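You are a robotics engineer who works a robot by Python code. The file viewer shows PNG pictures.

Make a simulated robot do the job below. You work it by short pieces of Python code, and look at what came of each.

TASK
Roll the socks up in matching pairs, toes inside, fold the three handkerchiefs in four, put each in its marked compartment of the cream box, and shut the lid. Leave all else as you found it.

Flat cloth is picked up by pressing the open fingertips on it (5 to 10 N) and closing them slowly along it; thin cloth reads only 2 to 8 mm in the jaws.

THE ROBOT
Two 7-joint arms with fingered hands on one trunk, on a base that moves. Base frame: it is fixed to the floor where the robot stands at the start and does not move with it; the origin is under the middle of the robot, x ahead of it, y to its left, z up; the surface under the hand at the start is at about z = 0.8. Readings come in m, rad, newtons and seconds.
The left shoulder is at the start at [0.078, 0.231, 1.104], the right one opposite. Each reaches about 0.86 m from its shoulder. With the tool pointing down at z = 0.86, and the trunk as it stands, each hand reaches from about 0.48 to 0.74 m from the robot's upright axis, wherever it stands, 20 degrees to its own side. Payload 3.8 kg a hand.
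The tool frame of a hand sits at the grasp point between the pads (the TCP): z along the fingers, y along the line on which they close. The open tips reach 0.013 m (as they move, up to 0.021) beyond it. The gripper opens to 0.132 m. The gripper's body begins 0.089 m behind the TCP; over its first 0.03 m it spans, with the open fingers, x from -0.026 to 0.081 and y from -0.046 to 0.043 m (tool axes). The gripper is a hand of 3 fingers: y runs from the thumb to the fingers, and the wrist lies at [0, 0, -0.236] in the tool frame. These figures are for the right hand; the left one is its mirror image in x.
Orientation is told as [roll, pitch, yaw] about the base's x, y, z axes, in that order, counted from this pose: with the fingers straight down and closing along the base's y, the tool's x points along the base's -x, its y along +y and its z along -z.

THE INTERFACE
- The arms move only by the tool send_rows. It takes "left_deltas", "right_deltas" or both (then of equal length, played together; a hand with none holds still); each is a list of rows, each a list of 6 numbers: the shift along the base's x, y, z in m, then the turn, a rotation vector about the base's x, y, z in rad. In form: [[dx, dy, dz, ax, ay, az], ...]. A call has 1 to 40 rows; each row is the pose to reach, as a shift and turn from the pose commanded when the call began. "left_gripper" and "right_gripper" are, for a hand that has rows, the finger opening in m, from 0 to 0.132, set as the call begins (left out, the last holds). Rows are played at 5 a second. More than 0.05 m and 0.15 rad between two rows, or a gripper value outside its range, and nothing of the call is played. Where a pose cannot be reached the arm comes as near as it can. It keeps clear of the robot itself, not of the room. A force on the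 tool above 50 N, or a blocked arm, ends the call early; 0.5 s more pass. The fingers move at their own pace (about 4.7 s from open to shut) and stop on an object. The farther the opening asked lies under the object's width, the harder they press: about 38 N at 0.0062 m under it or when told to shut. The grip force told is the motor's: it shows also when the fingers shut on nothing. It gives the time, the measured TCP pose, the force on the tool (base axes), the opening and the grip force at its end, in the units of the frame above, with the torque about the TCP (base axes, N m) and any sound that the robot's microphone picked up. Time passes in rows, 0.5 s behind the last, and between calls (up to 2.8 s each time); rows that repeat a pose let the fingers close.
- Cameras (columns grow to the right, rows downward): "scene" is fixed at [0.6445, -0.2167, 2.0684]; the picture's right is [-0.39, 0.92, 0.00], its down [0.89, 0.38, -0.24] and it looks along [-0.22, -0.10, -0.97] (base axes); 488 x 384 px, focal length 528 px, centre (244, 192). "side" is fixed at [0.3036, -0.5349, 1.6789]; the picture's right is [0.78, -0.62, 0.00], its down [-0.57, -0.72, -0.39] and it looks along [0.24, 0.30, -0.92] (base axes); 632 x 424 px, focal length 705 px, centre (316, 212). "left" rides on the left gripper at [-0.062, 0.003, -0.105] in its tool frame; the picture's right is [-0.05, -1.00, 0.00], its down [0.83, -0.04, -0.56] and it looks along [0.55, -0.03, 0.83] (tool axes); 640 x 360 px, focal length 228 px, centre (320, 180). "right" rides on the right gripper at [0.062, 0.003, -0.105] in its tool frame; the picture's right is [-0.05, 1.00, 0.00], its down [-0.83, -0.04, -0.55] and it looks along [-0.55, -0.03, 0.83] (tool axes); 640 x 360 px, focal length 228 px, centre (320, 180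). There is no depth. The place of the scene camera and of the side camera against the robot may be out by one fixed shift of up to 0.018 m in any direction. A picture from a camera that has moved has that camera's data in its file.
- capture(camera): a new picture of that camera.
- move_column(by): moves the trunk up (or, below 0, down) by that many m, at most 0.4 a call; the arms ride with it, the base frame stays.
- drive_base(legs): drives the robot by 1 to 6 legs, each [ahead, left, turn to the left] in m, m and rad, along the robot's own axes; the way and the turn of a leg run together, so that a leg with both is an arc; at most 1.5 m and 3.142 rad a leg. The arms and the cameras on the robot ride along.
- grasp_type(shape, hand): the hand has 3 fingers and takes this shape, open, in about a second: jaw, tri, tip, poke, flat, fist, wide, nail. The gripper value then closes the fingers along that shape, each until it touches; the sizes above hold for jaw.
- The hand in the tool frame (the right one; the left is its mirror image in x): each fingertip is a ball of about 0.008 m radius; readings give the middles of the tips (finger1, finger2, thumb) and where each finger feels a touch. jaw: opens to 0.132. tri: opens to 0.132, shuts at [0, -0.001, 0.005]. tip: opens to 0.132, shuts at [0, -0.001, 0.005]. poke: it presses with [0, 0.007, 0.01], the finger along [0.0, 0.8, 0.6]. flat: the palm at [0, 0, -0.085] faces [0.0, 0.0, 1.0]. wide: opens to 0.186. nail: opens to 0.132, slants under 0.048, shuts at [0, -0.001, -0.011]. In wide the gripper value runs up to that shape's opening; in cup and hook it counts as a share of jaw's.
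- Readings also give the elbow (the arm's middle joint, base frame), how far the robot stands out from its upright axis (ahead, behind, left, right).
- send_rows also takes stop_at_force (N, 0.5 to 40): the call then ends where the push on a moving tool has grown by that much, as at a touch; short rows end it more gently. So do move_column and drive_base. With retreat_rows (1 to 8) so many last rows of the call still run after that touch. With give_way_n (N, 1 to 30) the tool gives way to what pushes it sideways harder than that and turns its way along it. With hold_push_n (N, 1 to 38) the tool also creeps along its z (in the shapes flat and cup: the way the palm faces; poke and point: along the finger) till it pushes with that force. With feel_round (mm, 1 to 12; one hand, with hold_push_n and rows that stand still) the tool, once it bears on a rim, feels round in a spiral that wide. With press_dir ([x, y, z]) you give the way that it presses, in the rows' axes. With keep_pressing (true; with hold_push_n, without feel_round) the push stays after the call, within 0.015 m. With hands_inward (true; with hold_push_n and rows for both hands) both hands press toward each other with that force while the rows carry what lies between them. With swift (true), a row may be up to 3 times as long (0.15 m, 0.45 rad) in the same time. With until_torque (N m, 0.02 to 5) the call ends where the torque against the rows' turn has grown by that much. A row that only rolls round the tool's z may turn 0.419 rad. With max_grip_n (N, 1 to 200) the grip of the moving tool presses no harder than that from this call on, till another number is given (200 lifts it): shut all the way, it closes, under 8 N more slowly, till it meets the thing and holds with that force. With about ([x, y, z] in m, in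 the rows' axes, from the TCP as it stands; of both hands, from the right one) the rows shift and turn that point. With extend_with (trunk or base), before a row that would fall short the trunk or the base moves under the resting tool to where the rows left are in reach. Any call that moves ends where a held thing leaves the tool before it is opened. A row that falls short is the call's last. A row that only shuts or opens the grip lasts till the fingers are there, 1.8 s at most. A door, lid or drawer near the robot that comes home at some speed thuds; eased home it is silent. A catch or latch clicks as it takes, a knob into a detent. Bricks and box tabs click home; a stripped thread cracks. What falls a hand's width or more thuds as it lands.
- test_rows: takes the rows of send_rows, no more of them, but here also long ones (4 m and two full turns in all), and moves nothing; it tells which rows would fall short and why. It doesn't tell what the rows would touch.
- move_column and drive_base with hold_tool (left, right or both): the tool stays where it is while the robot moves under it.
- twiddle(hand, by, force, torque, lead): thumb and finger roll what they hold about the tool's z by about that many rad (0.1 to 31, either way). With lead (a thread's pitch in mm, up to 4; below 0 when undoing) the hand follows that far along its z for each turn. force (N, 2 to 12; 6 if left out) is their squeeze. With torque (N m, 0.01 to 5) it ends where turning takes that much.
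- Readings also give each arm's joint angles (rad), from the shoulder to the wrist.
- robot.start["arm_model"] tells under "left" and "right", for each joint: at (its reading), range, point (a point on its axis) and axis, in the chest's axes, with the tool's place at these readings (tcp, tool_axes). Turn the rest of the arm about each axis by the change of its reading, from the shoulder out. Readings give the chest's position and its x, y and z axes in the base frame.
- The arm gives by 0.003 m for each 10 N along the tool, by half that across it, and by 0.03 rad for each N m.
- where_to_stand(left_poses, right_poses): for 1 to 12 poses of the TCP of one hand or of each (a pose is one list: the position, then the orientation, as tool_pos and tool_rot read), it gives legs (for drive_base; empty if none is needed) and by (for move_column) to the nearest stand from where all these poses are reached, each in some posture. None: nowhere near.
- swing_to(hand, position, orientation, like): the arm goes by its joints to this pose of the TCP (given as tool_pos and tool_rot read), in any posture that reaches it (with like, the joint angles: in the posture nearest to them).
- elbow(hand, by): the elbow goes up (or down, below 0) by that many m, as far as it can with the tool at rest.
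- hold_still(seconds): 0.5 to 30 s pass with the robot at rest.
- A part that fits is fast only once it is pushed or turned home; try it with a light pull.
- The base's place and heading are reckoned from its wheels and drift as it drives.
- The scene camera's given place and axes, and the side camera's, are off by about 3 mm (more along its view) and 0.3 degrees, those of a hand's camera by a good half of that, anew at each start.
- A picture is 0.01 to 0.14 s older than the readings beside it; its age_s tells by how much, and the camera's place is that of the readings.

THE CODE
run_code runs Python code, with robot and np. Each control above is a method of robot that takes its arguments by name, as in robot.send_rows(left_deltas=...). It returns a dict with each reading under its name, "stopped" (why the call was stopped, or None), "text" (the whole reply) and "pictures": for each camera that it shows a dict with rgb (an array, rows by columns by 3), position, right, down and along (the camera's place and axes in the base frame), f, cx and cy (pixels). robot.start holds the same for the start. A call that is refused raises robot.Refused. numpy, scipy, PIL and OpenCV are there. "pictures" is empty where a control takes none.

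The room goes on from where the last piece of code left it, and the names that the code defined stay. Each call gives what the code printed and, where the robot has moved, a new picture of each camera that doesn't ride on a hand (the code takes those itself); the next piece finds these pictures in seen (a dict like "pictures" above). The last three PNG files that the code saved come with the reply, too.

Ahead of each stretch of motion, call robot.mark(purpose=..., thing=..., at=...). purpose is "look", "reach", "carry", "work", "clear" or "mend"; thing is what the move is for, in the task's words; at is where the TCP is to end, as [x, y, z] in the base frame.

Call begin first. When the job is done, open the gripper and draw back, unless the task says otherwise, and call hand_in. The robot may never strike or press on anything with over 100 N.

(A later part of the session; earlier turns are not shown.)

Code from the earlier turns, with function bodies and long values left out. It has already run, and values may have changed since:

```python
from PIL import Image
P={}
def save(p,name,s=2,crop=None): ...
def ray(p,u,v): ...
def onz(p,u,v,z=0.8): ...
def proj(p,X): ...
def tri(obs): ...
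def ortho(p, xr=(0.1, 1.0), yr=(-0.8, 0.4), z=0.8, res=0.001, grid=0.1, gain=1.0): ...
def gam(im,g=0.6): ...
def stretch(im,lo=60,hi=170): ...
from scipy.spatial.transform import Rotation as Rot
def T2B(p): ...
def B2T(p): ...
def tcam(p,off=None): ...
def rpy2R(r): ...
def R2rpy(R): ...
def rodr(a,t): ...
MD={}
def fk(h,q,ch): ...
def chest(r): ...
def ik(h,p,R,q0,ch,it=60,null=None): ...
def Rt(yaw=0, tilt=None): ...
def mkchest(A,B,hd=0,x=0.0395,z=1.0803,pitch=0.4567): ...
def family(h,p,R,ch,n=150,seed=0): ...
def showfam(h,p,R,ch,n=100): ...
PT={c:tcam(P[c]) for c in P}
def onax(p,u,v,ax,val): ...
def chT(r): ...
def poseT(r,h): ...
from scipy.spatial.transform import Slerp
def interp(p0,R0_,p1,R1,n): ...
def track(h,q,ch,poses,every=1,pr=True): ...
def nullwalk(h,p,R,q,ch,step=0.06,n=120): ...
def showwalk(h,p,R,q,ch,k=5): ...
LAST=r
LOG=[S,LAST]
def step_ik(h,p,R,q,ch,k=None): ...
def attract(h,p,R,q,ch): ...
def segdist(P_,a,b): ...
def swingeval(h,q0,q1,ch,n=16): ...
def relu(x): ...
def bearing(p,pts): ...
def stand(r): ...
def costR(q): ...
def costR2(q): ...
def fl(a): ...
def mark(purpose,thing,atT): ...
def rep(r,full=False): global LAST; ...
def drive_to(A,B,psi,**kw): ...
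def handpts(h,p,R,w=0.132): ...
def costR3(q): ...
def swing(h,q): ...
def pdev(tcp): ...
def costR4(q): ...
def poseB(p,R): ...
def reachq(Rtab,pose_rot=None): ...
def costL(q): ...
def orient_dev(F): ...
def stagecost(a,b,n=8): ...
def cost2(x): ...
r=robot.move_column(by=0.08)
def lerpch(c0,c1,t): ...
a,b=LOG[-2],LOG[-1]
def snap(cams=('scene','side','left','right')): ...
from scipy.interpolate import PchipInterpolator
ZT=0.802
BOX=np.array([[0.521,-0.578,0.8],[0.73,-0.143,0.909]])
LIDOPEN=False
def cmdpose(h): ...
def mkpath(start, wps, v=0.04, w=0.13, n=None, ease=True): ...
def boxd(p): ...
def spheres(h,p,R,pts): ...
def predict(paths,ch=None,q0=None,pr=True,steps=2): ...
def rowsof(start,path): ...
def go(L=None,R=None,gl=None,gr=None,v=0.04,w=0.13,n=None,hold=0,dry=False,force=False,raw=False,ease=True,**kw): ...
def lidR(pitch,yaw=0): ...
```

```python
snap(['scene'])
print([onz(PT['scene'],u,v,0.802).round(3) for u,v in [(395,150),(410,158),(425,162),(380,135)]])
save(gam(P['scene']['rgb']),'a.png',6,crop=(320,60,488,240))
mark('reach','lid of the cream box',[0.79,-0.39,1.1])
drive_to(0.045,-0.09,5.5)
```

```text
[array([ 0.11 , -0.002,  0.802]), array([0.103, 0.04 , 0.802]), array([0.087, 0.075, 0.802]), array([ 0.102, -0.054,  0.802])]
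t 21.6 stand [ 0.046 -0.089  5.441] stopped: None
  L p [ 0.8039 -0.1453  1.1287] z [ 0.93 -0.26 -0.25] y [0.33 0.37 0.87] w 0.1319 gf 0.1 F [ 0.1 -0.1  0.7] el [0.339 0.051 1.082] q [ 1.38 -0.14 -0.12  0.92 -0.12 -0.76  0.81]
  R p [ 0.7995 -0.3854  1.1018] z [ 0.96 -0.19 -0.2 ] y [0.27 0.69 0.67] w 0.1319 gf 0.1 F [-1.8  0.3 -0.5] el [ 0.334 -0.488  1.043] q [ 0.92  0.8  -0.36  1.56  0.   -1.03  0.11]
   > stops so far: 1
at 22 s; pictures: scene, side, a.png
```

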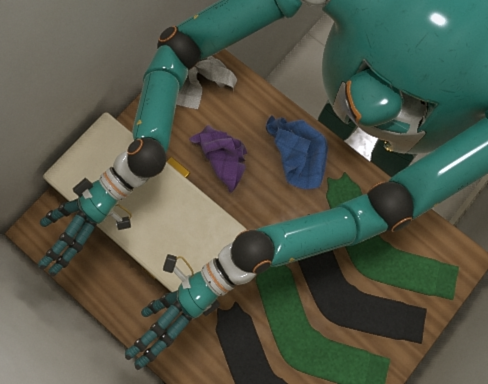

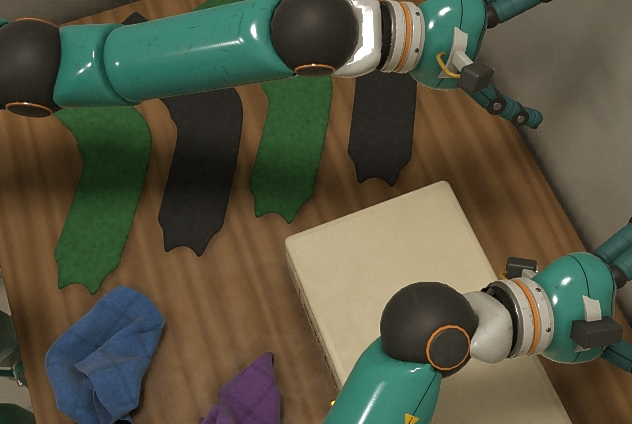

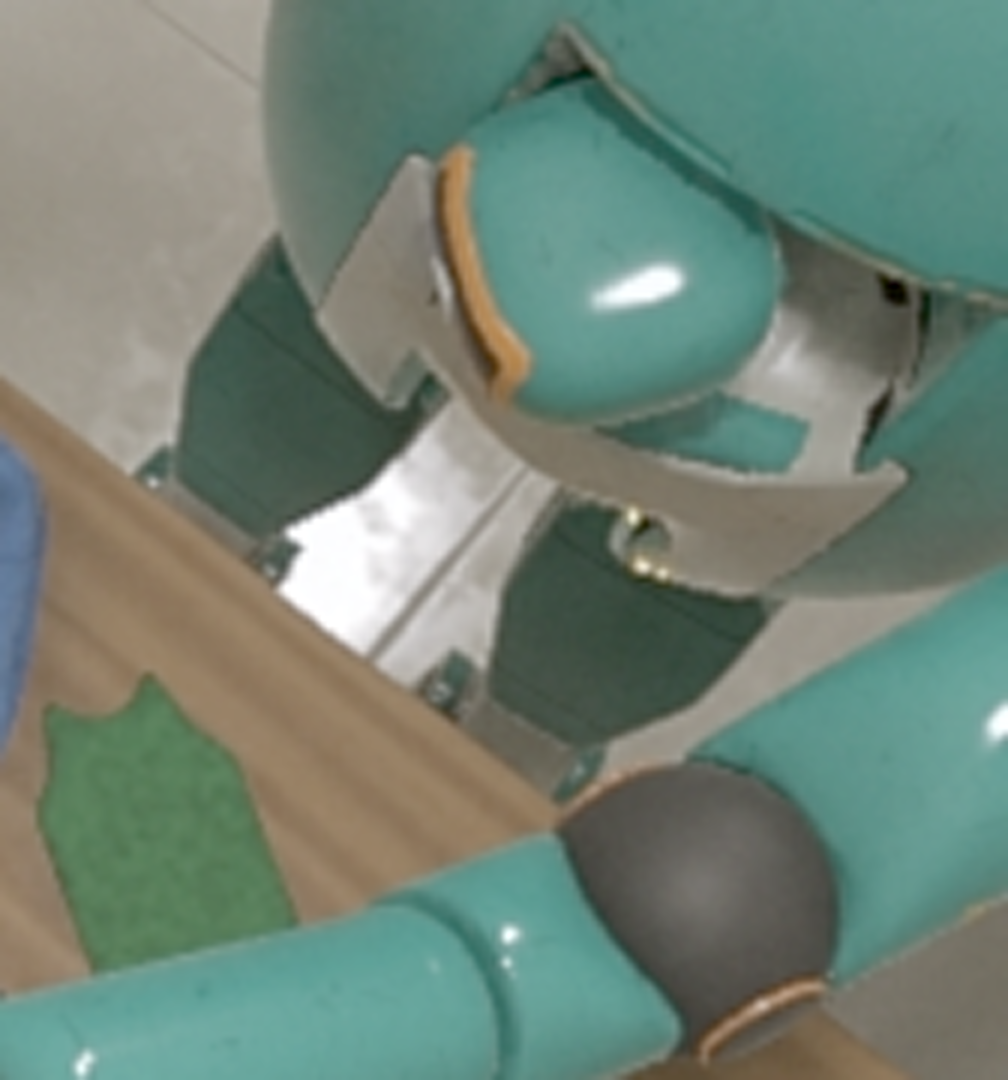

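```python
res=go(L=[([0.68,0.1,1.06],Rt(-30,[0,-45,0])),([0.60,0.24,0.93],Rt(24,[0,-20,0]))],R=[([0.62,-0.33,1.03],lidR(20)),([0.48,-0.35,0.975],lidR(25)),([0.465,-0.358,0.92],lidR(25))],dry=True)
for h in res:
    for o in res[h]: print(h,o[2][3].round(3),o[0].round(2),round(o[1],3))
```

```text
pred left 17 rows; err 0.000 wallL 0.065 wallR 0.423 back 0.160 table 0.125 box 0.204 atlim [] el [0.306 0.099 0.997] q [ 1.1  -0.13  0.75  1.57 -0.44 -1.91  1.44]
 pred right 17 rows; err 0.034 wallL 0.601 wallR 0.053 back 0.169 table -0.001 box 0.108 atlim [np.int64(4)] el [ 0.001 -0.446  0.883] q [-0.2   0.34 -0.    2.49  0.01 -1.01  0.36]
 pred arms apart 0.140
 test: ['right hand would fall short: row 13, 14, 15, 16, 17 (row 13: joint 4 at its end (1 is at the shoulder); short by 0.018 m and 0.017 rad; the last pose is in reach with the trunk moved by -0.4 m; with extend_with the robot looks for a place from which the rows are in reach)']
left [0.333 0.052 1.067] [ 1.33 -0.15 -0.07  1.01 -0.14 -0.84  0.79] 0.0
left [0.324 0.056 1.046] [ 1.26 -0.17 -0.02  1.18 -0.16 -0.99  0.79] 0.0
left [0.317 0.057 1.031] [ 1.2  -0.18  0.04  1.31 -0.18 -1.12  0.79] 0.0
left [0.311 0.058 1.021] [ 1.17 -0.19  0.1   1.41 -0.2  -1.25  0.8 ] 0.0
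left [0.307 0.059 1.014] [ 1.14 -0.2   0.15  1.5  -0.22 -1.37  0.82] 0.0
left [0.305 0.061 1.011] [ 1.13 -0.2   0.21  1.56 -0.24 -1.48  0.84] 0.0
left [0.306 0.064 1.01 ] [ 1.13 -0.2   0.27  1.6  -0.26 -1.58  0.87] 0.0
left [0.307 0.068 1.011] [ 1.13 -0.19  0.33  1.62 -0.28 -1.67  0.91] 0.0
left [0.307 0.07  1.009] [ 1.13 -0.19  0.38  1.64 -0.3  -1.73  0.96] 0.0
left [0.306 0.072 1.006] [ 1.12 -0.19  0.42  1.66 -0.33 -1.77  1.01] 0.0
left [0.305 0.075 1.004] [ 1.11 -0.18  0.47  1.67 -0.36 -1.81  1.07] 0.0
left [0.305 0.079 1.002] [ 1.11 -0.18  0.52  1.67 -0.38 -1.84  1.13] 0.0
left [0.305 0.082 1.001] [ 1.1  -0.17  0.57  1.66 -0.4  -1.86  1.19] 0.0
left [0.305 0.087 0.999] [ 1.1  -0.16  0.62  1.65 -0.42 -1.88  1.25] 0.0
left [0.305 0.091 0.998] [ 1.1  -0.15  0.67  1.62 -0.43 -1.9   1.32] 0.0
left [0.306 0.096 0.998] [ 1.1  -0.14  0.72  1.59 -0.44 -1.9   1.4 ] 0.0
left [0.306 0.099 0.997] [ 1.1  -0.13  0.75  1.57 -0.44 -1.91  1.44] 0.0
right [ 0.331 -0.48   1.027] [ 0.88  0.75 -0.3   1.6  -0.01 -1.06  0.09] 0.0
right [ 0.322 -0.471  1.006] [ 0.83  0.69 -0.23  1.69 -0.01 -1.12  0.1 ] 0.0
right [ 0.312 -0.46   0.986] [ 0.78  0.63 -0.16  1.77 -0.02 -1.17  0.11] 0.0
right [ 0.3   -0.449  0.967] [ 0.73  0.56 -0.11  1.85 -0.02 -1.21  0.13] 0.0
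right [ 0.287 -0.437  0.948] [ 0.67  0.5  -0.06  1.93 -0.02 -1.25  0.14] 0.0
right [ 0.271 -0.425  0.931] [ 0.62  0.44 -0.01  2.01 -0.02 -1.28  0.16] 0.0
right [ 0.254 -0.414  0.915] [ 0.56  0.38  0.03  2.09 -0.01 -1.3   0.18] 0.0
right [ 0.234 -0.403  0.9  ] [ 0.51  0.32  0.07  2.17  0.01 -1.32  0.2 ] 0.0
right [ 0.213 -0.393  0.887] [ 0.44  0.27  0.1   2.24  0.03 -1.33  0.22] 0.0
right [ 0.19  -0.39   0.878] [ 0.38  0.24  0.11  2.33  0.03 -1.36  0.21] 0.0
right [ 0.167 -0.389  0.87 ] [ 0.31  0.22  0.11  2.41  0.03 -1.39  0.2 ] 0.0
right [ 0.142 -0.389  0.864] [ 0.23  0.2   0.11  2.49  0.04 -1.41  0.18] 0.0
right [ 0.125 -0.472  0.889] [ 0.15  0.48 -0.    2.49  0.07 -1.34  0.47] 0.019
right [ 0.094 -0.482  0.891] [ 0.05  0.49 -0.    2.49  0.07 -1.25  0.49] 0.034
right [ 0.052 -0.475  0.888] [-0.07  0.45 -0.    2.49  0.04 -1.13  0.46] 0.034
right [ 0.015 -0.455  0.883] [-0.17  0.37 -0.    2.49  0.01 -1.04  0.39] 0.022
right [ 0.001 -0.446  0.883] [-0.2   0.34 -0.    2.49  0.01 -1.01  0.36] 0.013
at 22 s; pictures: scene, side
```

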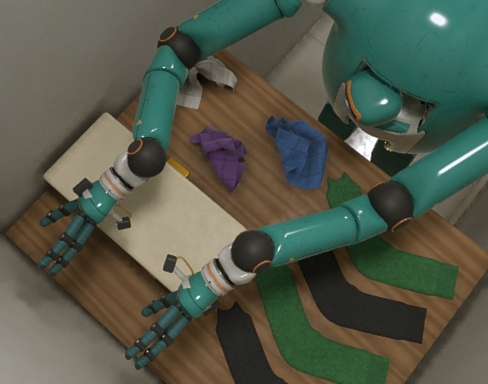

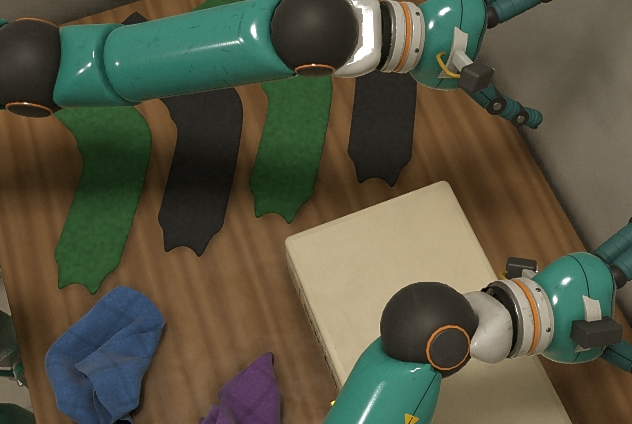

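```python
HG=np.array([0.730,0.888])   # hinge A,z (guess)
def lidpt(phi,r,n,B=-0.359):
    f=np.radians(phi);u=np.array([-np.cos(f),np.sin(f)]);m=np.array([np.sin(f),np.cos(f)])
    x=HG+r*u+n*m;return np.array([x[0],B,x[1]])
def thumb2tcp(pt,R,w): return pt-R@np.array([0,-(w/2+0.0085),0.004])
def clr(res,h='right'):
    for o in res[h]:
        e=o[2][3];print(e.round(3),'edge %.3f'%np.hypot(relu(0.175-e[0]),e[2]-ZT),o[0].round(2),round(o[1],3))
for yaw,pit in [(0,45),(15,45)]:
    R1=lidR(pit,yaw)
    pre=thumb2tcp(np.array([0.485,-0.359,0.885]),R1,0.03);ins=thumb2tcp(np.array([0.510,-0.359,0.885]),R1,0.03)
    wps=[([0.64,-0.35,1.08],lidR(30,yaw)),([0.51,-0.355,1.0],R1),(pre,R1),(ins,R1)]
    wps+=[(thumb2tcp(lidpt(f,0.219,0.0),lidR(pit+15*f/100,yaw*(1-f/100)),0.02),lidR(pit+15*f/100,yaw*(1-f/100))) for f in range(10,101,10)]
    res=go(R=wps,dry=True);clr(res)
```

```text
pred right 24 rows; err 0.000 wallL 0.619 wallR 0.037 back 0.126 table 0.008 box 0.060 atlim [np.int64(6)] el [ 0.411 -0.394  1.166] q [ 1.44  0.63 -0.11  0.9   0.5  -1.69  0.17]
[ 0.332 -0.481  1.03 ] edge 0.228 [ 0.89  0.75 -0.29  1.61  0.02 -1.08  0.08] 0.0
[ 0.328 -0.471  1.015] edge 0.213 [ 0.86  0.7  -0.2   1.7   0.05 -1.19  0.09] 0.0
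[ 0.323 -0.461  1.   ] edge 0.198 [ 0.83  0.64 -0.12  1.79  0.08 -1.3   0.11] 0.0
[ 0.317 -0.451  0.986] edge 0.184 [ 0.79  0.59 -0.05  1.88  0.11 -1.4   0.14] 0.0
[ 0.309 -0.441  0.972] edge 0.170 [ 0.76  0.53  0.03  1.97  0.15 -1.5   0.18] 0.0
[ 0.301 -0.431  0.958] edge 0.156 [ 0.73  0.48  0.1   2.06  0.18 -1.59  0.22] 0.0
[ 0.291 -0.423  0.946] edge 0.144 [ 0.69  0.44  0.17  2.16  0.23 -1.69  0.27] 0.0
[ 0.28  -0.424  0.937] edge 0.135 [ 0.65  0.43  0.18  2.26  0.26 -1.82  0.28] 0.0
[ 0.264 -0.426  0.926] edge 0.124 [ 0.6   0.41  0.2   2.36  0.28 -1.92  0.29] 0.0
[ 0.243 -0.432  0.915] edge 0.113 [ 0.53  0.41  0.2   2.44  0.31 -1.99  0.31] 0.0
[ 0.216 -0.438  0.903] edge 0.101 [ 0.44  0.41  0.18  2.47  0.32 -1.99  0.33] 0.0
[ 0.172 -0.437  0.885] edge 0.083 [ 0.3   0.38  0.15  2.46  0.27 -1.84  0.3 ] 0.0
[ 0.131 -0.433  0.874] edge 0.084 [ 0.18  0.34  0.12  2.43  0.22 -1.68  0.27] 0.0
[ 0.148 -0.429  0.876] edge 0.078 [ 0.23  0.33  0.12  2.34  0.21 -1.65  0.26] 0.0
[ 0.189 -0.429  0.888] edge 0.086 [ 0.36  0.36  0.16  2.37  0.26 -1.83  0.27] 0.0
[ 0.237 -0.428  0.91 ] edge 0.108 [ 0.51  0.39  0.19  2.33  0.31 -1.98  0.28] 0.0
[ 0.273 -0.485  0.965] edge 0.163 [ 0.62  0.64  0.1   2.25  0.54 -1.99  0.51] 0.0
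[ 0.303 -0.498  1.007] edge 0.205 [ 0.76  0.74  0.04  2.13  0.65 -1.98  0.58] 0.0
[ 0.33  -0.491  1.038] edge 0.236 [ 0.89  0.77  0.01  1.98  0.69 -1.99  0.55] 0.0
[ 0.354 -0.476  1.064] edge 0.262 [ 1.01  0.76 -0.02  1.8   0.67 -1.97  0.49] 0.0
[ 0.374 -0.457  1.089] edge 0.287 [ 1.13  0.74 -0.05  1.59  0.64 -1.93  0.41] 0.0
[ 0.39  -0.436  1.116] edge 0.314 [ 1.24  0.7  -0.08  1.36  0.59 -1.86  0.32] 0.0
[ 0.405 -0.411  1.147] edge 0.345 [ 1.37  0.66 -0.11  1.08  0.54 -1.75  0.23] 0.0
[ 0.411 -0.394  1.166] edge 0.364 [ 1.44  0.63 -0.11  0.9   0.5  -1.69  0.17] 0.0
 pred right 24 rows; err 0.000 wallL 0.632 wallR 0.020 back 0.126 table 0.043 box 0.058 atlim [np.int64(6)] el [ 0.411 -0.392  1.164] q [ 1.44  0.62 -0.08  0.9   0.48 -1.69  0.16]
[ 0.331 -0.484  1.032] edge 0.230 [ 0.89  0.77 -0.29  1.61  0.05 -1.07  0.06] 0.0
[ 0.325 -0.482  1.021] edge 0.219 [ 0.85  0.74 -0.2   1.7   0.15 -1.16  0.04] 0.0
[ 0.318 -0.481  1.01 ] edge 0.208 [ 0.81  0.71 -0.11  1.78  0.24 -1.24  0.04] 0.0
[ 0.31  -0.479  0.998] edge 0.196 [ 0.77  0.68 -0.03  1.87  0.33 -1.32  0.06] 0.0
[ 0.3   -0.479  0.986] edge 0.184 [ 0.73  0.66  0.05  1.95  0.43 -1.4   0.09] 0.0
[ 0.288 -0.48   0.975] edge 0.173 [ 0.68  0.64  0.13  2.02  0.53 -1.46  0.13] 0.0
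[ 0.274 -0.483  0.964] edge 0.162 [ 0.63  0.62  0.21  2.09  0.63 -1.52  0.17] 0.0
[ 0.259 -0.493  0.959] edge 0.157 [ 0.57  0.64  0.23  2.2   0.67 -1.63  0.23] 0.0
[ 0.239 -0.503  0.952] edge 0.150 [ 0.5   0.66  0.25  2.3   0.71 -1.7   0.27] 0.0
[ 0.216 -0.511  0.944] edge 0.142 [ 0.42  0.66  0.26  2.39  0.74 -1.75  0.31] 0.0
[ 0.191 -0.515  0.935] edge 0.133 [ 0.34  0.66  0.24  2.42  0.73 -1.75  0.31] 0.0
[ 0.154 -0.512  0.919] edge 0.119 [ 0.22  0.62  0.2   2.41  0.66 -1.63  0.27] 0.0
[ 0.12  -0.506  0.908] edge 0.119 [ 0.12  0.58  0.15  2.38  0.59 -1.5   0.22] 0.0
[ 0.138 -0.502  0.908] edge 0.113 [ 0.18  0.58  0.12  2.29  0.57 -1.48  0.21] 0.0
[ 0.174 -0.508  0.922] edge 0.120 [ 0.28  0.62  0.15  2.33  0.62 -1.64  0.28] 0.0
[ 0.218 -0.508  0.943] edge 0.141 [ 0.43  0.66  0.16  2.3   0.67 -1.78  0.35] 0.0
[ 0.261 -0.504  0.969] edge 0.167 [ 0.58  0.7   0.15  2.23  0.71 -1.89  0.39] 0.0
[ 0.298 -0.496  0.998] edge 0.196 [ 0.73  0.72  0.12  2.12  0.72 -1.95  0.41] 0.0
[ 0.328 -0.485  1.028] edge 0.226 [ 0.87  0.73  0.08  1.97  0.71 -1.98  0.4 ] 0.0
[ 0.353 -0.471  1.057] edge 0.255 [ 1.    0.73  0.04  1.79  0.68 -1.97  0.37] 0.0
[ 0.373 -0.454  1.084] edge 0.282 [ 1.12  0.71 -0.01  1.59  0.64 -1.93  0.32] 0.0
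[ 0.391 -0.433  1.113] edge 0.311 [ 1.24  0.69 -0.05  1.36  0.58 -1.87  0.27] 0.0
[ 0.405 -0.408  1.145] edge 0.343 [ 1.37  0.65 -0.08  1.07  0.52 -1.76  0.2 ] 0.0
[ 0.411 -0.392  1.164] edge 0.362 [ 1.44  0.62 -0.08  0.9   0.48 -1.69  0.16] 0.0
at 22 s; pictures: scene, side
```

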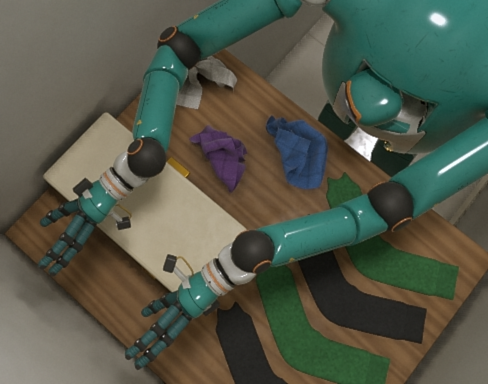

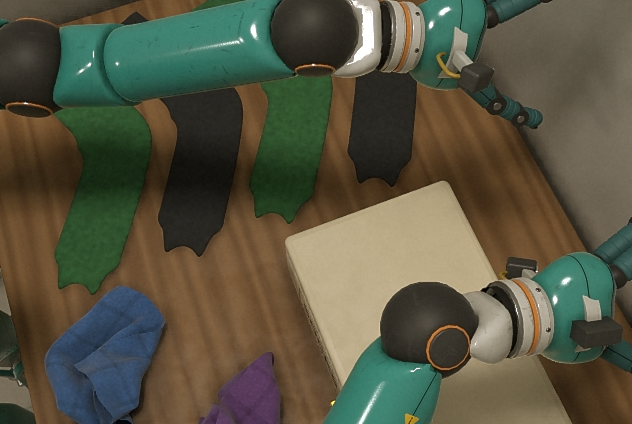

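```python
def lidpitch(f): return 42+18*max(0,(f-55)/45)
for yaw in [9]:
    R1=lidR(42,yaw)
    pre=thumb2tcp(np.array([0.488,-0.365,0.885]),R1,0.03);ins=thumb2tcp(np.array([0.510,-0.362,0.885]),R1,0.03)
    wps=[([0.64,-0.35,1.05],lidR(28,yaw)),([0.52,-0.36,0.975],R1),(pre,R1),(ins,R1)]
    wps+=[(thumb2tcp(lidpt(f,0.219,0.0),lidR(lidpitch(f),yaw*(1-f/100)),0.02),lidR(lidpitch(f),yaw*(1-f/100))) for f in range(10,101,10)]
    res=go(R=wps,dry=True);clr(res)
```

```text
pred right 23 rows; err 0.000 wallL 0.631 wallR 0.052 back 0.126 table 0.028 box 0.063 atlim [] el [ 0.413 -0.384  1.161] q [ 1.44  0.59 -0.    0.9   0.4  -1.71  0.12]
[ 0.331 -0.483  1.031] edge 0.229 [ 0.89  0.76 -0.29  1.61  0.03 -1.07  0.07] 0.0
[ 0.324 -0.478  1.016] edge 0.214 [ 0.84  0.72 -0.2   1.7   0.1  -1.16  0.07] 0.0
[ 0.315 -0.473  0.999] edge 0.197 [ 0.79  0.68 -0.12  1.8   0.16 -1.24  0.08] 0.0
[ 0.303 -0.469  0.982] edge 0.180 [ 0.74  0.63 -0.04  1.89  0.23 -1.31  0.1 ] 0.0
[ 0.288 -0.465  0.965] edge 0.163 [ 0.68  0.59  0.04  1.98  0.29 -1.37  0.14] 0.0
[ 0.271 -0.462  0.948] edge 0.146 [ 0.61  0.55  0.11  2.06  0.37 -1.42  0.18] 0.0
[ 0.251 -0.462  0.934] edge 0.132 [ 0.55  0.53  0.18  2.15  0.44 -1.48  0.22] 0.0
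[ 0.233 -0.469  0.926] edge 0.124 [ 0.48  0.53  0.19  2.25  0.47 -1.58  0.24] 0.0
[ 0.211 -0.476  0.918] edge 0.116 [ 0.41  0.53  0.21  2.34  0.5  -1.65  0.27] 0.0
[ 0.186 -0.482  0.911] edge 0.109 [ 0.33  0.53  0.21  2.41  0.52 -1.69  0.28] 0.0
[ 0.15  -0.482  0.899] edge 0.100 [ 0.22  0.51  0.19  2.42  0.49 -1.64  0.26] 0.0
[ 0.11  -0.477  0.889] edge 0.109 [ 0.1   0.47  0.16  2.4   0.44 -1.5   0.22] 0.0
[ 0.128 -0.472  0.889] edge 0.099 [ 0.16  0.46  0.14  2.34  0.41 -1.49  0.22] 0.0
[ 0.161 -0.475  0.899] edge 0.098 [ 0.26  0.49  0.17  2.39  0.45 -1.63  0.27] 0.0
[ 0.203 -0.476  0.915] edge 0.113 [ 0.38  0.53  0.19  2.38  0.49 -1.76  0.31] 0.0
[ 0.244 -0.475  0.936] edge 0.134 [ 0.52  0.56  0.2   2.33  0.51 -1.84  0.34] 0.0
[ 0.28  -0.47   0.961] edge 0.159 [ 0.65  0.59  0.19  2.24  0.52 -1.89  0.35] 0.0
[ 0.311 -0.464  0.988] edge 0.186 [ 0.77  0.61  0.16  2.11  0.51 -1.91  0.34] 0.0
[ 0.342 -0.453  1.02 ] edge 0.218 [ 0.91  0.62  0.13  1.93  0.51 -1.92  0.32] 0.0
[ 0.368 -0.439  1.055] edge 0.253 [ 1.05  0.63  0.09  1.7   0.49 -1.91  0.28] 0.0
[ 0.389 -0.421  1.092] edge 0.290 [ 1.19  0.62  0.04  1.43  0.47 -1.87  0.23] 0.0
[ 0.406 -0.399  1.134] edge 0.332 [ 1.35  0.6   0.01  1.11  0.43 -1.78  0.17] 0.0
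[ 0.413 -0.384  1.161] edge 0.359 [ 1.44  0.59 -0.    0.9   0.4  -1.71  0.12] 0.0
at 22 s; pictures: scene, side
```

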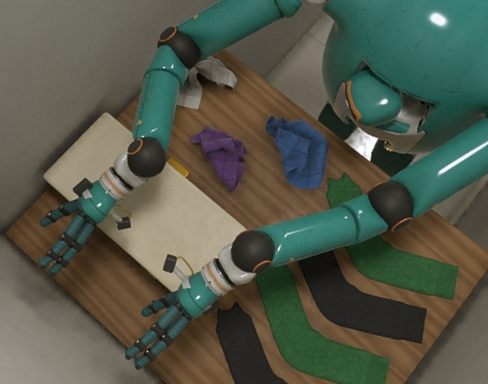

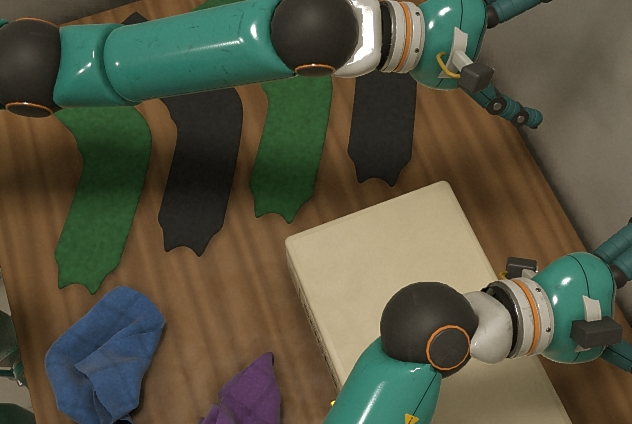

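```python
mark('reach','lid of the cream box',[0.51,-0.362,0.965])
R1=lidR(42,9)
r=go(L=[([0.68,0.1,1.06],Rt(-30,[0,-45,0])),([0.60,0.23,0.93],Rt(24,[0,-20,0]))],R=[([0.64,-0.35,1.05],lidR(28,9)),([0.51,-0.362,0.965],R1)],gl=0.06,gr=0.03)
snap();save(P['right'],'right.png',2);save(P['left'],'left.png',2)
print(LAST['right_fingertips'],LAST['left_fingertips'])
```

```text
pred left 17 rows; err 0.000 wallL 0.075 wallR 0.423 back 0.160 table 0.125 box 0.204 atlim [] el [0.304 0.092 0.997] q [ 1.09 -0.15  0.74  1.57 -0.46 -1.9   1.45]
 pred right 17 rows; err 0.000 wallL 0.631 wallR 0.053 back 0.166 table 0.028 box 0.112 atlim [] el [ 0.159 -0.476  0.898] q [ 0.25  0.49  0.23  2.44  0.5  -1.69  0.24]
 pred arms apart 0.142
t 25.1 stand [ 0.046 -0.089  5.441] stopped: stopped in row 16 (right hand): the arm was blocked; the commanded pose is now the measured one
  L p [0.6141 0.209  0.9683] z [ 0.44  0.04 -0.9 ] y [-0.17  0.98 -0.04] w 0.0598 gf 0.1 F [ 1.1 -0.3  0.3] el [0.299 0.114 0.986] q [ 1.03 -0.08  0.49  1.64 -0.29 -1.93  1.4 ]
  R p [ 0.5528 -0.3547  0.9967] z [ 0.78  0.12 -0.61] y [0.6  0.1  0.79] w 0.0292 gf 0.0 F [-1.2  0.1 -0.3] el [ 0.191 -0.538  0.954] q [ 0.34  0.76  0.08  2.35  0.57 -1.51  0.48]
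   > left joints allow a turn about the tool's z of: [5.411, -1.92]
   > right joints allow a turn about the tool's z of: [3.316, -4.363]
   > the right forearm leant on something, up to 13 N
   > stops so far: 2
[[0.0115, 0.0223, 0.005], [-0.0124, 0.0228, 0.0046], [0.0003, -0.0242, 0.0043]] [[-0.012, 0.0377, 0.0053], [0.0113, 0.0384, 0.0045], [0.0005, -0.0391, 0.0032]]
at 25 s; pictures: scene, side, right.png, left.png
```

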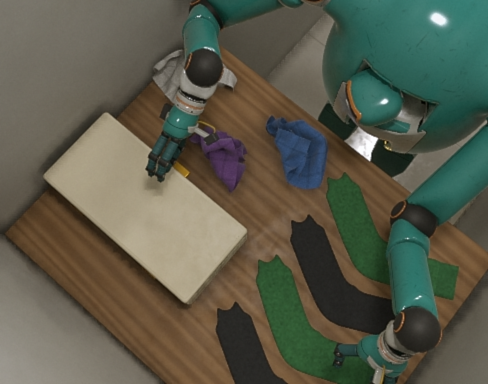

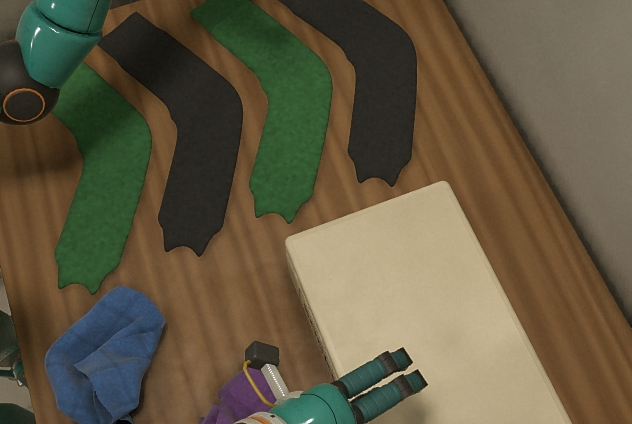

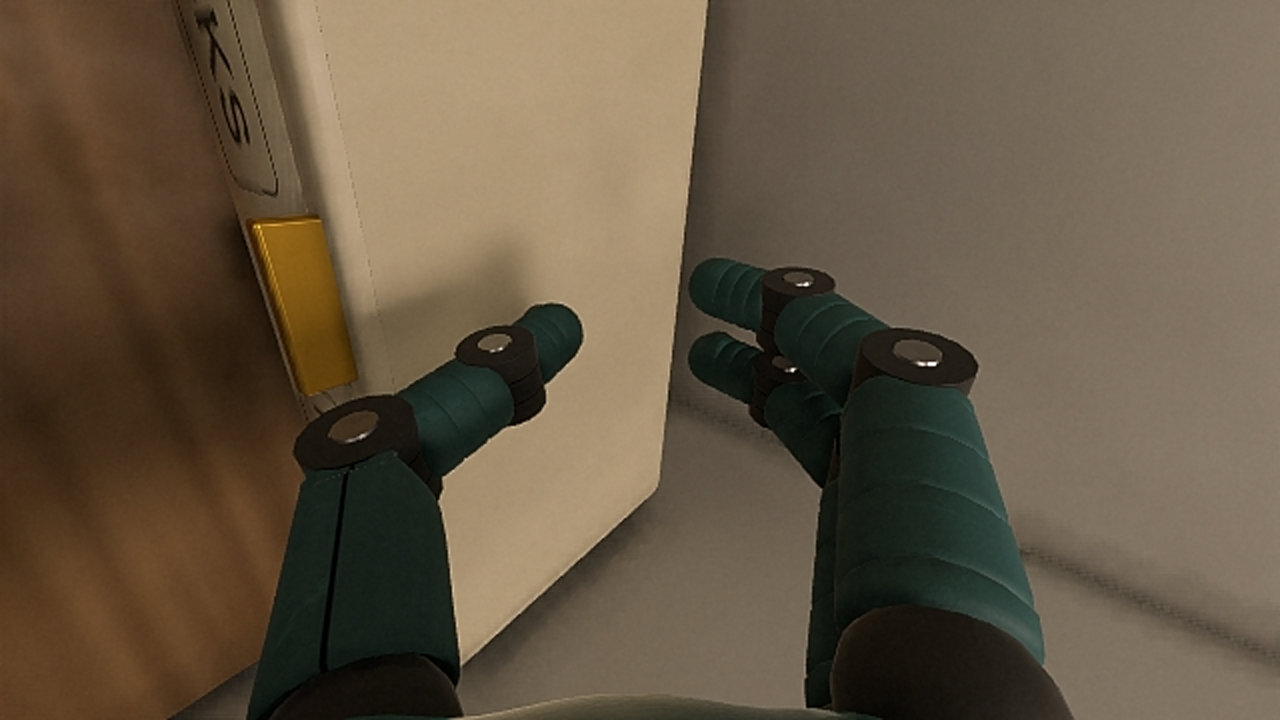

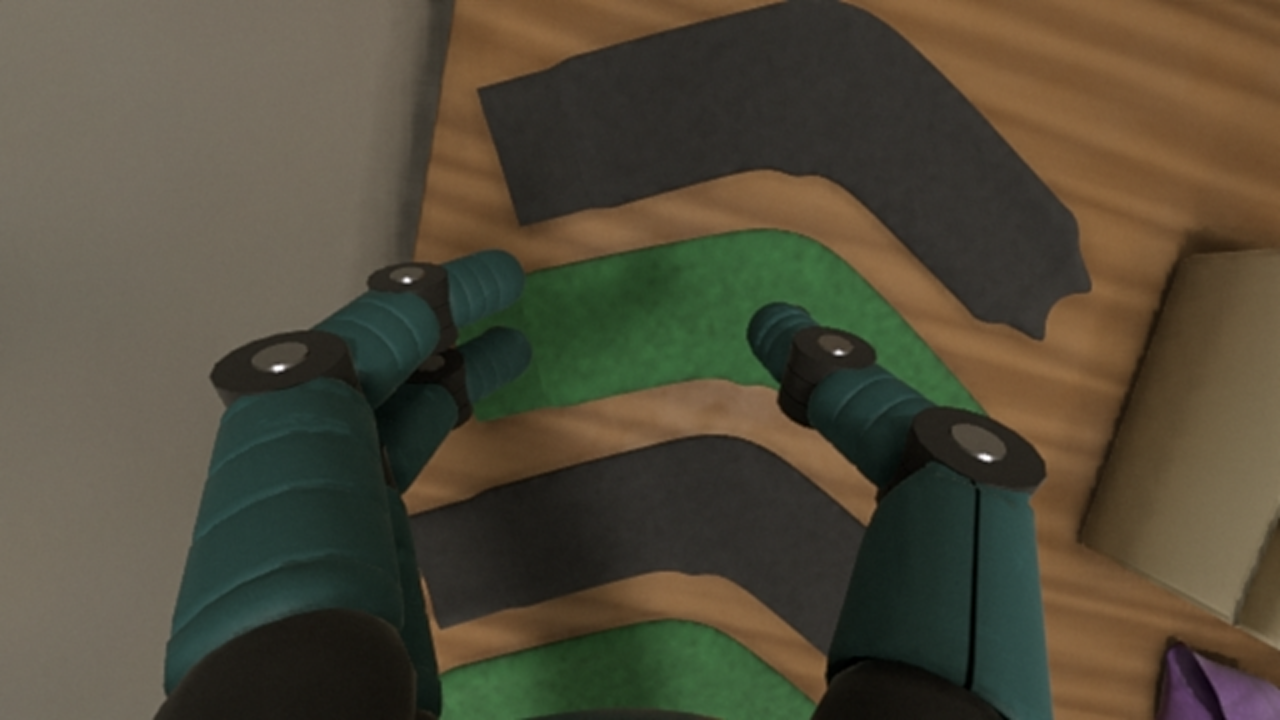

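```python
a,b=LOG[-2],LOG[-1];ch=chT(b);print(chT(a)[0],ch[0],b['trunk travel left (down, up)'])
WPS={'left':[([0.68,0.1,1.06],Rt(-30,[0,-45,0])),([0.60,0.23,0.93],Rt(24,[0,-20,0]))],'right':[([0.64,-0.35,1.05],lidR(28,9)),([0.51,-0.362,0.965],R1)]}
for h in ['left','right']:
    path=mkpath(poseT(a,h),WPS[h],n=17);q1=np.array(b[h+'_joint angles']);f1=fk(h,q1,ch)
    i1=np.argmin([np.linalg.norm(p-f1[0]) for p,R in path]);print(h,i1,'actual',q1,f1[2][3].round(3))
    for k in [-0.01,0,0.005,0.01,0.02,0.05]:
        q=np.array(a[h+'_joint angles']);prev=fk(h,q,ch)[:2]
        for p,R in path[:i1]+[f1[:2]]:
            for pi,Ri in interp(prev[0],prev[1],p,R,2): q,e,pts=step_ik(h,pi,Ri,q,ch,k)
            prev=(p,R)
        print('  ',k,q.round(2),pts[3].round(3))
```

```text
[ 0.03098981 -0.09133565  1.1795    ] [ 0.03033699 -0.09090692  1.1798    ] [-0.477, 0.005]
left 13 actual [ 1.03  -0.079  0.492  1.641 -0.29  -1.929  1.405] [0.299 0.114 0.985]
   -0.01 [ 1.   -0.02  0.42  1.64 -0.21 -1.95  1.48] [0.297 0.132 0.981]
   0 [ 1.03 -0.08  0.49  1.64 -0.28 -1.93  1.41] [0.299 0.115 0.985]
   0.005 [ 1.04 -0.1   0.51  1.64 -0.31 -1.92  1.38] [0.299 0.109 0.987]
   0.01 [ 1.05 -0.11  0.54  1.64 -0.34 -1.92  1.36] [0.3   0.103 0.989]
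   0.02 [ 1.07 -0.14  0.58  1.64 -0.38 -1.9   1.33] [0.301 0.095 0.993]
   0.05 [ 1.09 -0.17  0.63  1.64 -0.43 -1.89  1.28] [0.302 0.084 0.998]
right 13 actual [ 0.335  0.763  0.079  2.349  0.569 -1.51   0.485] [ 0.191 -0.537  0.955]
   -0.01 [ 0.33  0.92  0.    2.35  0.61 -1.42  0.62] [ 0.19  -0.569  0.989]
   0 [ 0.33  0.77  0.08  2.35  0.57 -1.51  0.49] [ 0.191 -0.538  0.956]
   0.005 [ 0.34  0.71  0.1   2.35  0.55 -1.54  0.44] [ 0.192 -0.525  0.944]
   0.01 [ 0.35  0.66  0.13  2.35  0.54 -1.57  0.4 ] [ 0.193 -0.513  0.936]
   0.02 [ 0.36  0.59  0.16  2.35  0.51 -1.6   0.33] [ 0.195 -0.495  0.923]
   0.05 [ 0.38  0.48  0.21  2.35  0.47 -1.66  0.22] [ 0.199 -0.465  0.908]
at 25 s; pictures: none, as the robot has not moved
```

```python
KN=0.0
def swivel(h,dz,q=None,ch=None):
    ch=chT(LAST) if ch is None else ch;q=np.array(LAST[h+'_joint angles']) if q is None else q
    p,R,pts,_=fk(h,q,ch);z0=pts[3][2];rng=MD[h]['rng']
    for i in range(300):
        pp,RR,pts,axs=fk(h,q,ch)
        if abs(pts[3][2]-z0)>=abs(dz):break
        J=np.r_[np.cross(axs,pp-pts).T,axs.T];v=np.linalg.svd(J)[2][-1]
        d=fk(h,q+1e-3*v,ch)[2][3][2]-pts[3][2]
        if abs(d)<5e-6:break
        q2=q+0.01*v*np.sign(d*dz)
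        if (q2<rng[:,0]+0.02).any() or (q2>rng[:,1]-0.02).any():break
        q=ik(h,p,R,q2,ch)[0]
    return q
def lidwps(yaw,p0=42):
    R1=lidR(p0,yaw)
    pre=thumb2tcp(np.array([0.488,-0.363,0.885]),R1,0.03);ins=thumb2tcp(np.array([0.510,-0.362,0.885]),R1,0.03)
    wps=[([0.505,-0.36,0.955],R1),(pre,R1),(ins,R1)]
    lp=lambda f:p0+(60-p0)*max(0,(f-55)/45)
    return wps+[(thumb2tcp(lidpt(f,0.219,0.0),lidR(lp(f),yaw*(1-f/100)),0.02),lidR(lp(f),yaw*(1-f/100))) for f in range(10,101,10)]
for dz in [-0.03,-0.04]:
  for yaw in [9,0]:
    q=swivel('right',dz);print(dz,yaw,fk('right',q,chT(LAST))[2][3].round(3))
    ok,res=predict({'right':mkpath(poseT(LAST,'right'),lidwps(yaw))},q0={'right':q});clr(res)
```

```text
-0.03 9 [ 0.195 -0.496  0.924]
 pred right 15 rows; err 0.000 wallL 0.632 wallR 0.033 back 0.126 table 0.037 box 0.064 atlim [] el [ 0.41  -0.395  1.167] q [ 1.44  0.63 -0.11  0.9   0.51 -1.68  0.17]
[ 0.181 -0.499  0.92 ] edge 0.118 [ 0.31  0.6   0.17  2.39  0.52 -1.62  0.34] 0.0
[ 0.151 -0.502  0.912] edge 0.113 [ 0.21  0.58  0.17  2.45  0.52 -1.62  0.34] 0.0
[ 0.119 -0.497  0.903] edge 0.115 [ 0.12  0.55  0.14  2.42  0.47 -1.51  0.3 ] 0.0
[ 0.115 -0.491  0.898] edge 0.114 [ 0.11  0.53  0.1   2.35  0.43 -1.43  0.27] 0.0
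[ 0.145 -0.493  0.905] edge 0.107 [ 0.2   0.55  0.12  2.37  0.46 -1.54  0.31] 0.0
[ 0.18  -0.495  0.917] edge 0.115 [ 0.31  0.58  0.15  2.38  0.5  -1.66  0.36] 0.0
[ 0.218 -0.494  0.935] edge 0.133 [ 0.43  0.61  0.16  2.35  0.54 -1.76  0.39] 0.0
[ 0.255 -0.491  0.956] edge 0.154 [ 0.56  0.64  0.16  2.29  0.56 -1.83  0.41] 0.0
[ 0.286 -0.486  0.979] edge 0.177 [ 0.67  0.66  0.15  2.2   0.57 -1.86  0.41] 0.0
[ 0.315 -0.478  1.005] edge 0.203 [ 0.8   0.68  0.12  2.06  0.57 -1.88  0.4 ] 0.0
[ 0.343 -0.467  1.036] edge 0.234 [ 0.93  0.69  0.07  1.88  0.57 -1.89  0.38] 0.0
[ 0.367 -0.452  1.069] edge 0.267 [ 1.07  0.69  0.02  1.66  0.56 -1.87  0.34] 0.0
[ 0.387 -0.434  1.103] edge 0.301 [ 1.2   0.68 -0.03  1.4   0.55 -1.83  0.28] 0.0
[ 0.403 -0.41   1.142] edge 0.340 [ 1.35  0.65 -0.09  1.09  0.52 -1.74  0.21] 0.0
[ 0.41  -0.395  1.167] edge 0.365 [ 1.44  0.63 -0.11  0.9   0.51 -1.68  0.17] 0.0
-0.03 0 [ 0.195 -0.496  0.924]
 pred right 15 rows; err 0.000 wallL 0.632 wallR 0.040 back 0.126 table 0.031 box 0.065 atlim [] el [ 0.411 -0.391  1.165] q [ 1.44  0.62 -0.08  0.9   0.47 -1.69  0.15]
[ 0.184 -0.495  0.919] edge 0.117 [ 0.32  0.59  0.15  2.4   0.47 -1.64  0.37] 0.0
[ 0.161 -0.489  0.907] edge 0.106 [ 0.25  0.55  0.1   2.47  0.37 -1.7   0.45] 0.0
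[ 0.13  -0.485  0.897] edge 0.105 [ 0.16  0.52  0.05  2.45  0.28 -1.6   0.45] 0.0
[ 0.124 -0.481  0.894] edge 0.105 [ 0.14  0.5   0.03  2.37  0.25 -1.51  0.44] 0.0
[ 0.154 -0.481  0.901] edge 0.101 [ 0.23  0.52  0.05  2.39  0.29 -1.62  0.45] 0.0
[ 0.19  -0.482  0.913] edge 0.111 [ 0.34  0.55  0.08  2.4   0.35 -1.74  0.46] 0.0
[ 0.227 -0.481  0.931] edge 0.129 [ 0.46  0.57  0.11  2.37  0.4  -1.83  0.47] 0.0
[ 0.262 -0.477  0.952] edge 0.150 [ 0.58  0.6   0.12  2.3   0.44 -1.89  0.46] 0.0
[ 0.292 -0.473  0.975] edge 0.173 [ 0.7   0.62  0.12  2.21  0.46 -1.91  0.45] 0.0
[ 0.32  -0.466  1.002] edge 0.200 [ 0.82  0.64  0.11  2.07  0.48 -1.92  0.43] 0.0
[ 0.347 -0.455  1.033] edge 0.231 [ 0.94  0.65  0.08  1.89  0.5  -1.92  0.39] 0.0
[ 0.37  -0.443  1.066] edge 0.264 [ 1.07  0.66  0.04  1.66  0.5  -1.9   0.34] 0.0
[ 0.388 -0.427  1.1  ] edge 0.298 [ 1.2   0.65 -0.01  1.41  0.5  -1.84  0.28] 0.0
[ 0.404 -0.405  1.14 ] edge 0.338 [ 1.35  0.63 -0.06  1.09  0.48 -1.76  0.2 ] 0.0
[ 0.411 -0.391  1.165] edge 0.363 [ 1.44  0.62 -0.08  0.9   0.47 -1.69  0.15] 0.0
-0.04 9 [ 0.197 -0.478  0.914]
 pred right 15 rows; err 0.000 wallL 0.632 wallR 0.052 back 0.126 table 0.027 box 0.064 atlim [] el [ 0.411 -0.389  1.164] q [ 1.44  0.61 -0.06  0.9   0.45 -1.69  0.14]
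[ 0.183 -0.48   0.91 ] edge 0.108 [ 0.32  0.53  0.2   2.39  0.5  -1.65  0.27] 0.0
[ 0.152 -0.483  0.901] edge 0.102 [ 0.23  0.51  0.2   2.45  0.5  -1.65  0.27] 0.0
[ 0.119 -0.478  0.892] edge 0.106 [ 0.13  0.48  0.17  2.42  0.45 -1.55  0.23] 0.0
[ 0.115 -0.472  0.888] edge 0.105 [ 0.12  0.46  0.14  2.35  0.42 -1.46  0.2 ] 0.0
[ 0.145 -0.474  0.895] edge 0.097 [ 0.21  0.48  0.15  2.37  0.43 -1.57  0.25] 0.0
[ 0.182 -0.476  0.907] edge 0.105 [ 0.32  0.51  0.18  2.38  0.47 -1.7   0.29] 0.0
[ 0.221 -0.476  0.925] edge 0.123 [ 0.44  0.54  0.19  2.36  0.5  -1.8   0.32] 0.0
[ 0.258 -0.473  0.946] edge 0.144 [ 0.57  0.57  0.19  2.29  0.52 -1.86  0.34] 0.0
[ 0.289 -0.469  0.97 ] edge 0.168 [ 0.68  0.6   0.18  2.2   0.52 -1.89  0.35] 0.0
[ 0.319 -0.462  0.997] edge 0.195 [ 0.81  0.62  0.15  2.07  0.52 -1.91  0.34] 0.0
[ 0.346 -0.452  1.029] edge 0.227 [ 0.94  0.63  0.11  1.88  0.52 -1.92  0.32] 0.0
[ 0.37  -0.44   1.063] edge 0.261 [ 1.07  0.64  0.07  1.66  0.51 -1.9   0.29] 0.0
[ 0.389 -0.424  1.098] edge 0.296 [ 1.2   0.64  0.02  1.4   0.49 -1.85  0.24] 0.0
[ 0.405 -0.402  1.139] edge 0.337 [ 1.35  0.62 -0.03  1.09  0.47 -1.76  0.18] 0.0
[ 0.411 -0.389  1.164] edge 0.362 [ 1.44  0.61 -0.06  0.9   0.45 -1.69  0.14] 0.0
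-0.04 0 [ 0.197 -0.478  0.914]
 pred right 15 rows; err 0.000 wallL 0.632 wallR 0.059 back 0.126 table 0.021 box 0.065 atlim [] el [ 0.412 -0.385  1.162] q [ 1.44  0.59 -0.02  0.9   0.42 -1.7   0.13]
[ 0.186 -0.476  0.909] edge 0.107 [ 0.33  0.52  0.18  2.4   0.45 -1.67  0.31] 0.0
[ 0.161 -0.47   0.897] edge 0.096 [ 0.26  0.48  0.13  2.47  0.34 -1.72  0.38] 0.0
[ 0.129 -0.465  0.887] edge 0.097 [ 0.16  0.45  0.08  2.45  0.26 -1.62  0.38] 0.0
[ 0.122 -0.462  0.884] edge 0.098 [ 0.14  0.43  0.06  2.37  0.23 -1.53  0.36] 0.0
[ 0.153 -0.462  0.891] edge 0.091 [ 0.24  0.45  0.08  2.39  0.26 -1.64  0.38] 0.0
[ 0.19  -0.464  0.903] edge 0.101 [ 0.35  0.48  0.12  2.4   0.32 -1.76  0.39] 0.0
[ 0.229 -0.463  0.921] edge 0.119 [ 0.47  0.51  0.14  2.37  0.36 -1.86  0.4 ] 0.0
[ 0.265 -0.46   0.943] edge 0.141 [ 0.59  0.54  0.16  2.31  0.4  -1.92  0.4 ] 0.0
[ 0.295 -0.456  0.967] edge 0.165 [ 0.71  0.56  0.16  2.21  0.41 -1.94  0.38] 0.0
[ 0.323 -0.45   0.994] edge 0.192 [ 0.82  0.58  0.14  2.07  0.43 -1.95  0.37] 0.0
[ 0.35  -0.441  1.026] edge 0.224 [ 0.95  0.6   0.12  1.89  0.44 -1.95  0.34] 0.0
[ 0.372 -0.43   1.06 ] edge 0.258 [ 1.08  0.61  0.08  1.66  0.45 -1.92  0.29] 0.0
[ 0.39  -0.416  1.095] edge 0.293 [ 1.21  0.61  0.04  1.41  0.44 -1.86  0.24] 0.0
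[ 0.406 -0.398  1.137] edge 0.335 [ 1.35  0.6  -0.    1.09  0.43 -1.77  0.17] 0.0
[ 0.412 -0.385  1.162] edge 0.360 [ 1.44  0.59 -0.02  0.9   0.42 -1.7   0.13] 0.0
at 25 s; pictures: none, as the robot has not moved
```

```python
mark('mend','right arm off the wall',poseT(LAST,'right')[0])
r=robot.elbow(hand='right',by=-0.036);rep(r)
snap()
Image.fromarray(ortho(PT['right'],xr=(0.46,0.76),yr=(-0.5,-0.25),z=0.904,res=0.0003,grid=0.02)).save('a.png')
Image.fromarray(ortho(PT['left'],xr=(0.3,0.9),yr=(-0.2,0.4),z=0.804,res=0.0006,grid=0.05)).save('b.png')
Image.fromarray(ortho(PT['side'],xr=(0.3,0.9),yr=(-0.2,0.4),z=0.804,res=0.0006,grid=0.05)).save('c.png')
```

```text
t 26.1 stand [ 0.046 -0.089  5.441] stopped: None
  L p [0.6143 0.2091 0.9689] z [ 0.44  0.04 -0.9 ] y [-0.17  0.98 -0.04] w 0.0598 gf 0.1 F [ 0.9 -0.2  0.4] el [0.3   0.114 0.986] q [ 1.03 -0.08  0.49  1.64 -0.29 -1.93  1.4 ]
  R p [ 0.5525 -0.3553  0.997 ] z [ 0.78  0.12 -0.61] y [0.6  0.1  0.79] w 0.0292 gf 0.1 F [-1.1  0.3 -0.3] el [ 0.196 -0.496  0.924] q [ 0.36  0.6   0.16  2.35  0.52 -1.61  0.34]
   > stops so far: 2
at 26 s; pictures: scene, side, a.png, b.png, c.png
```

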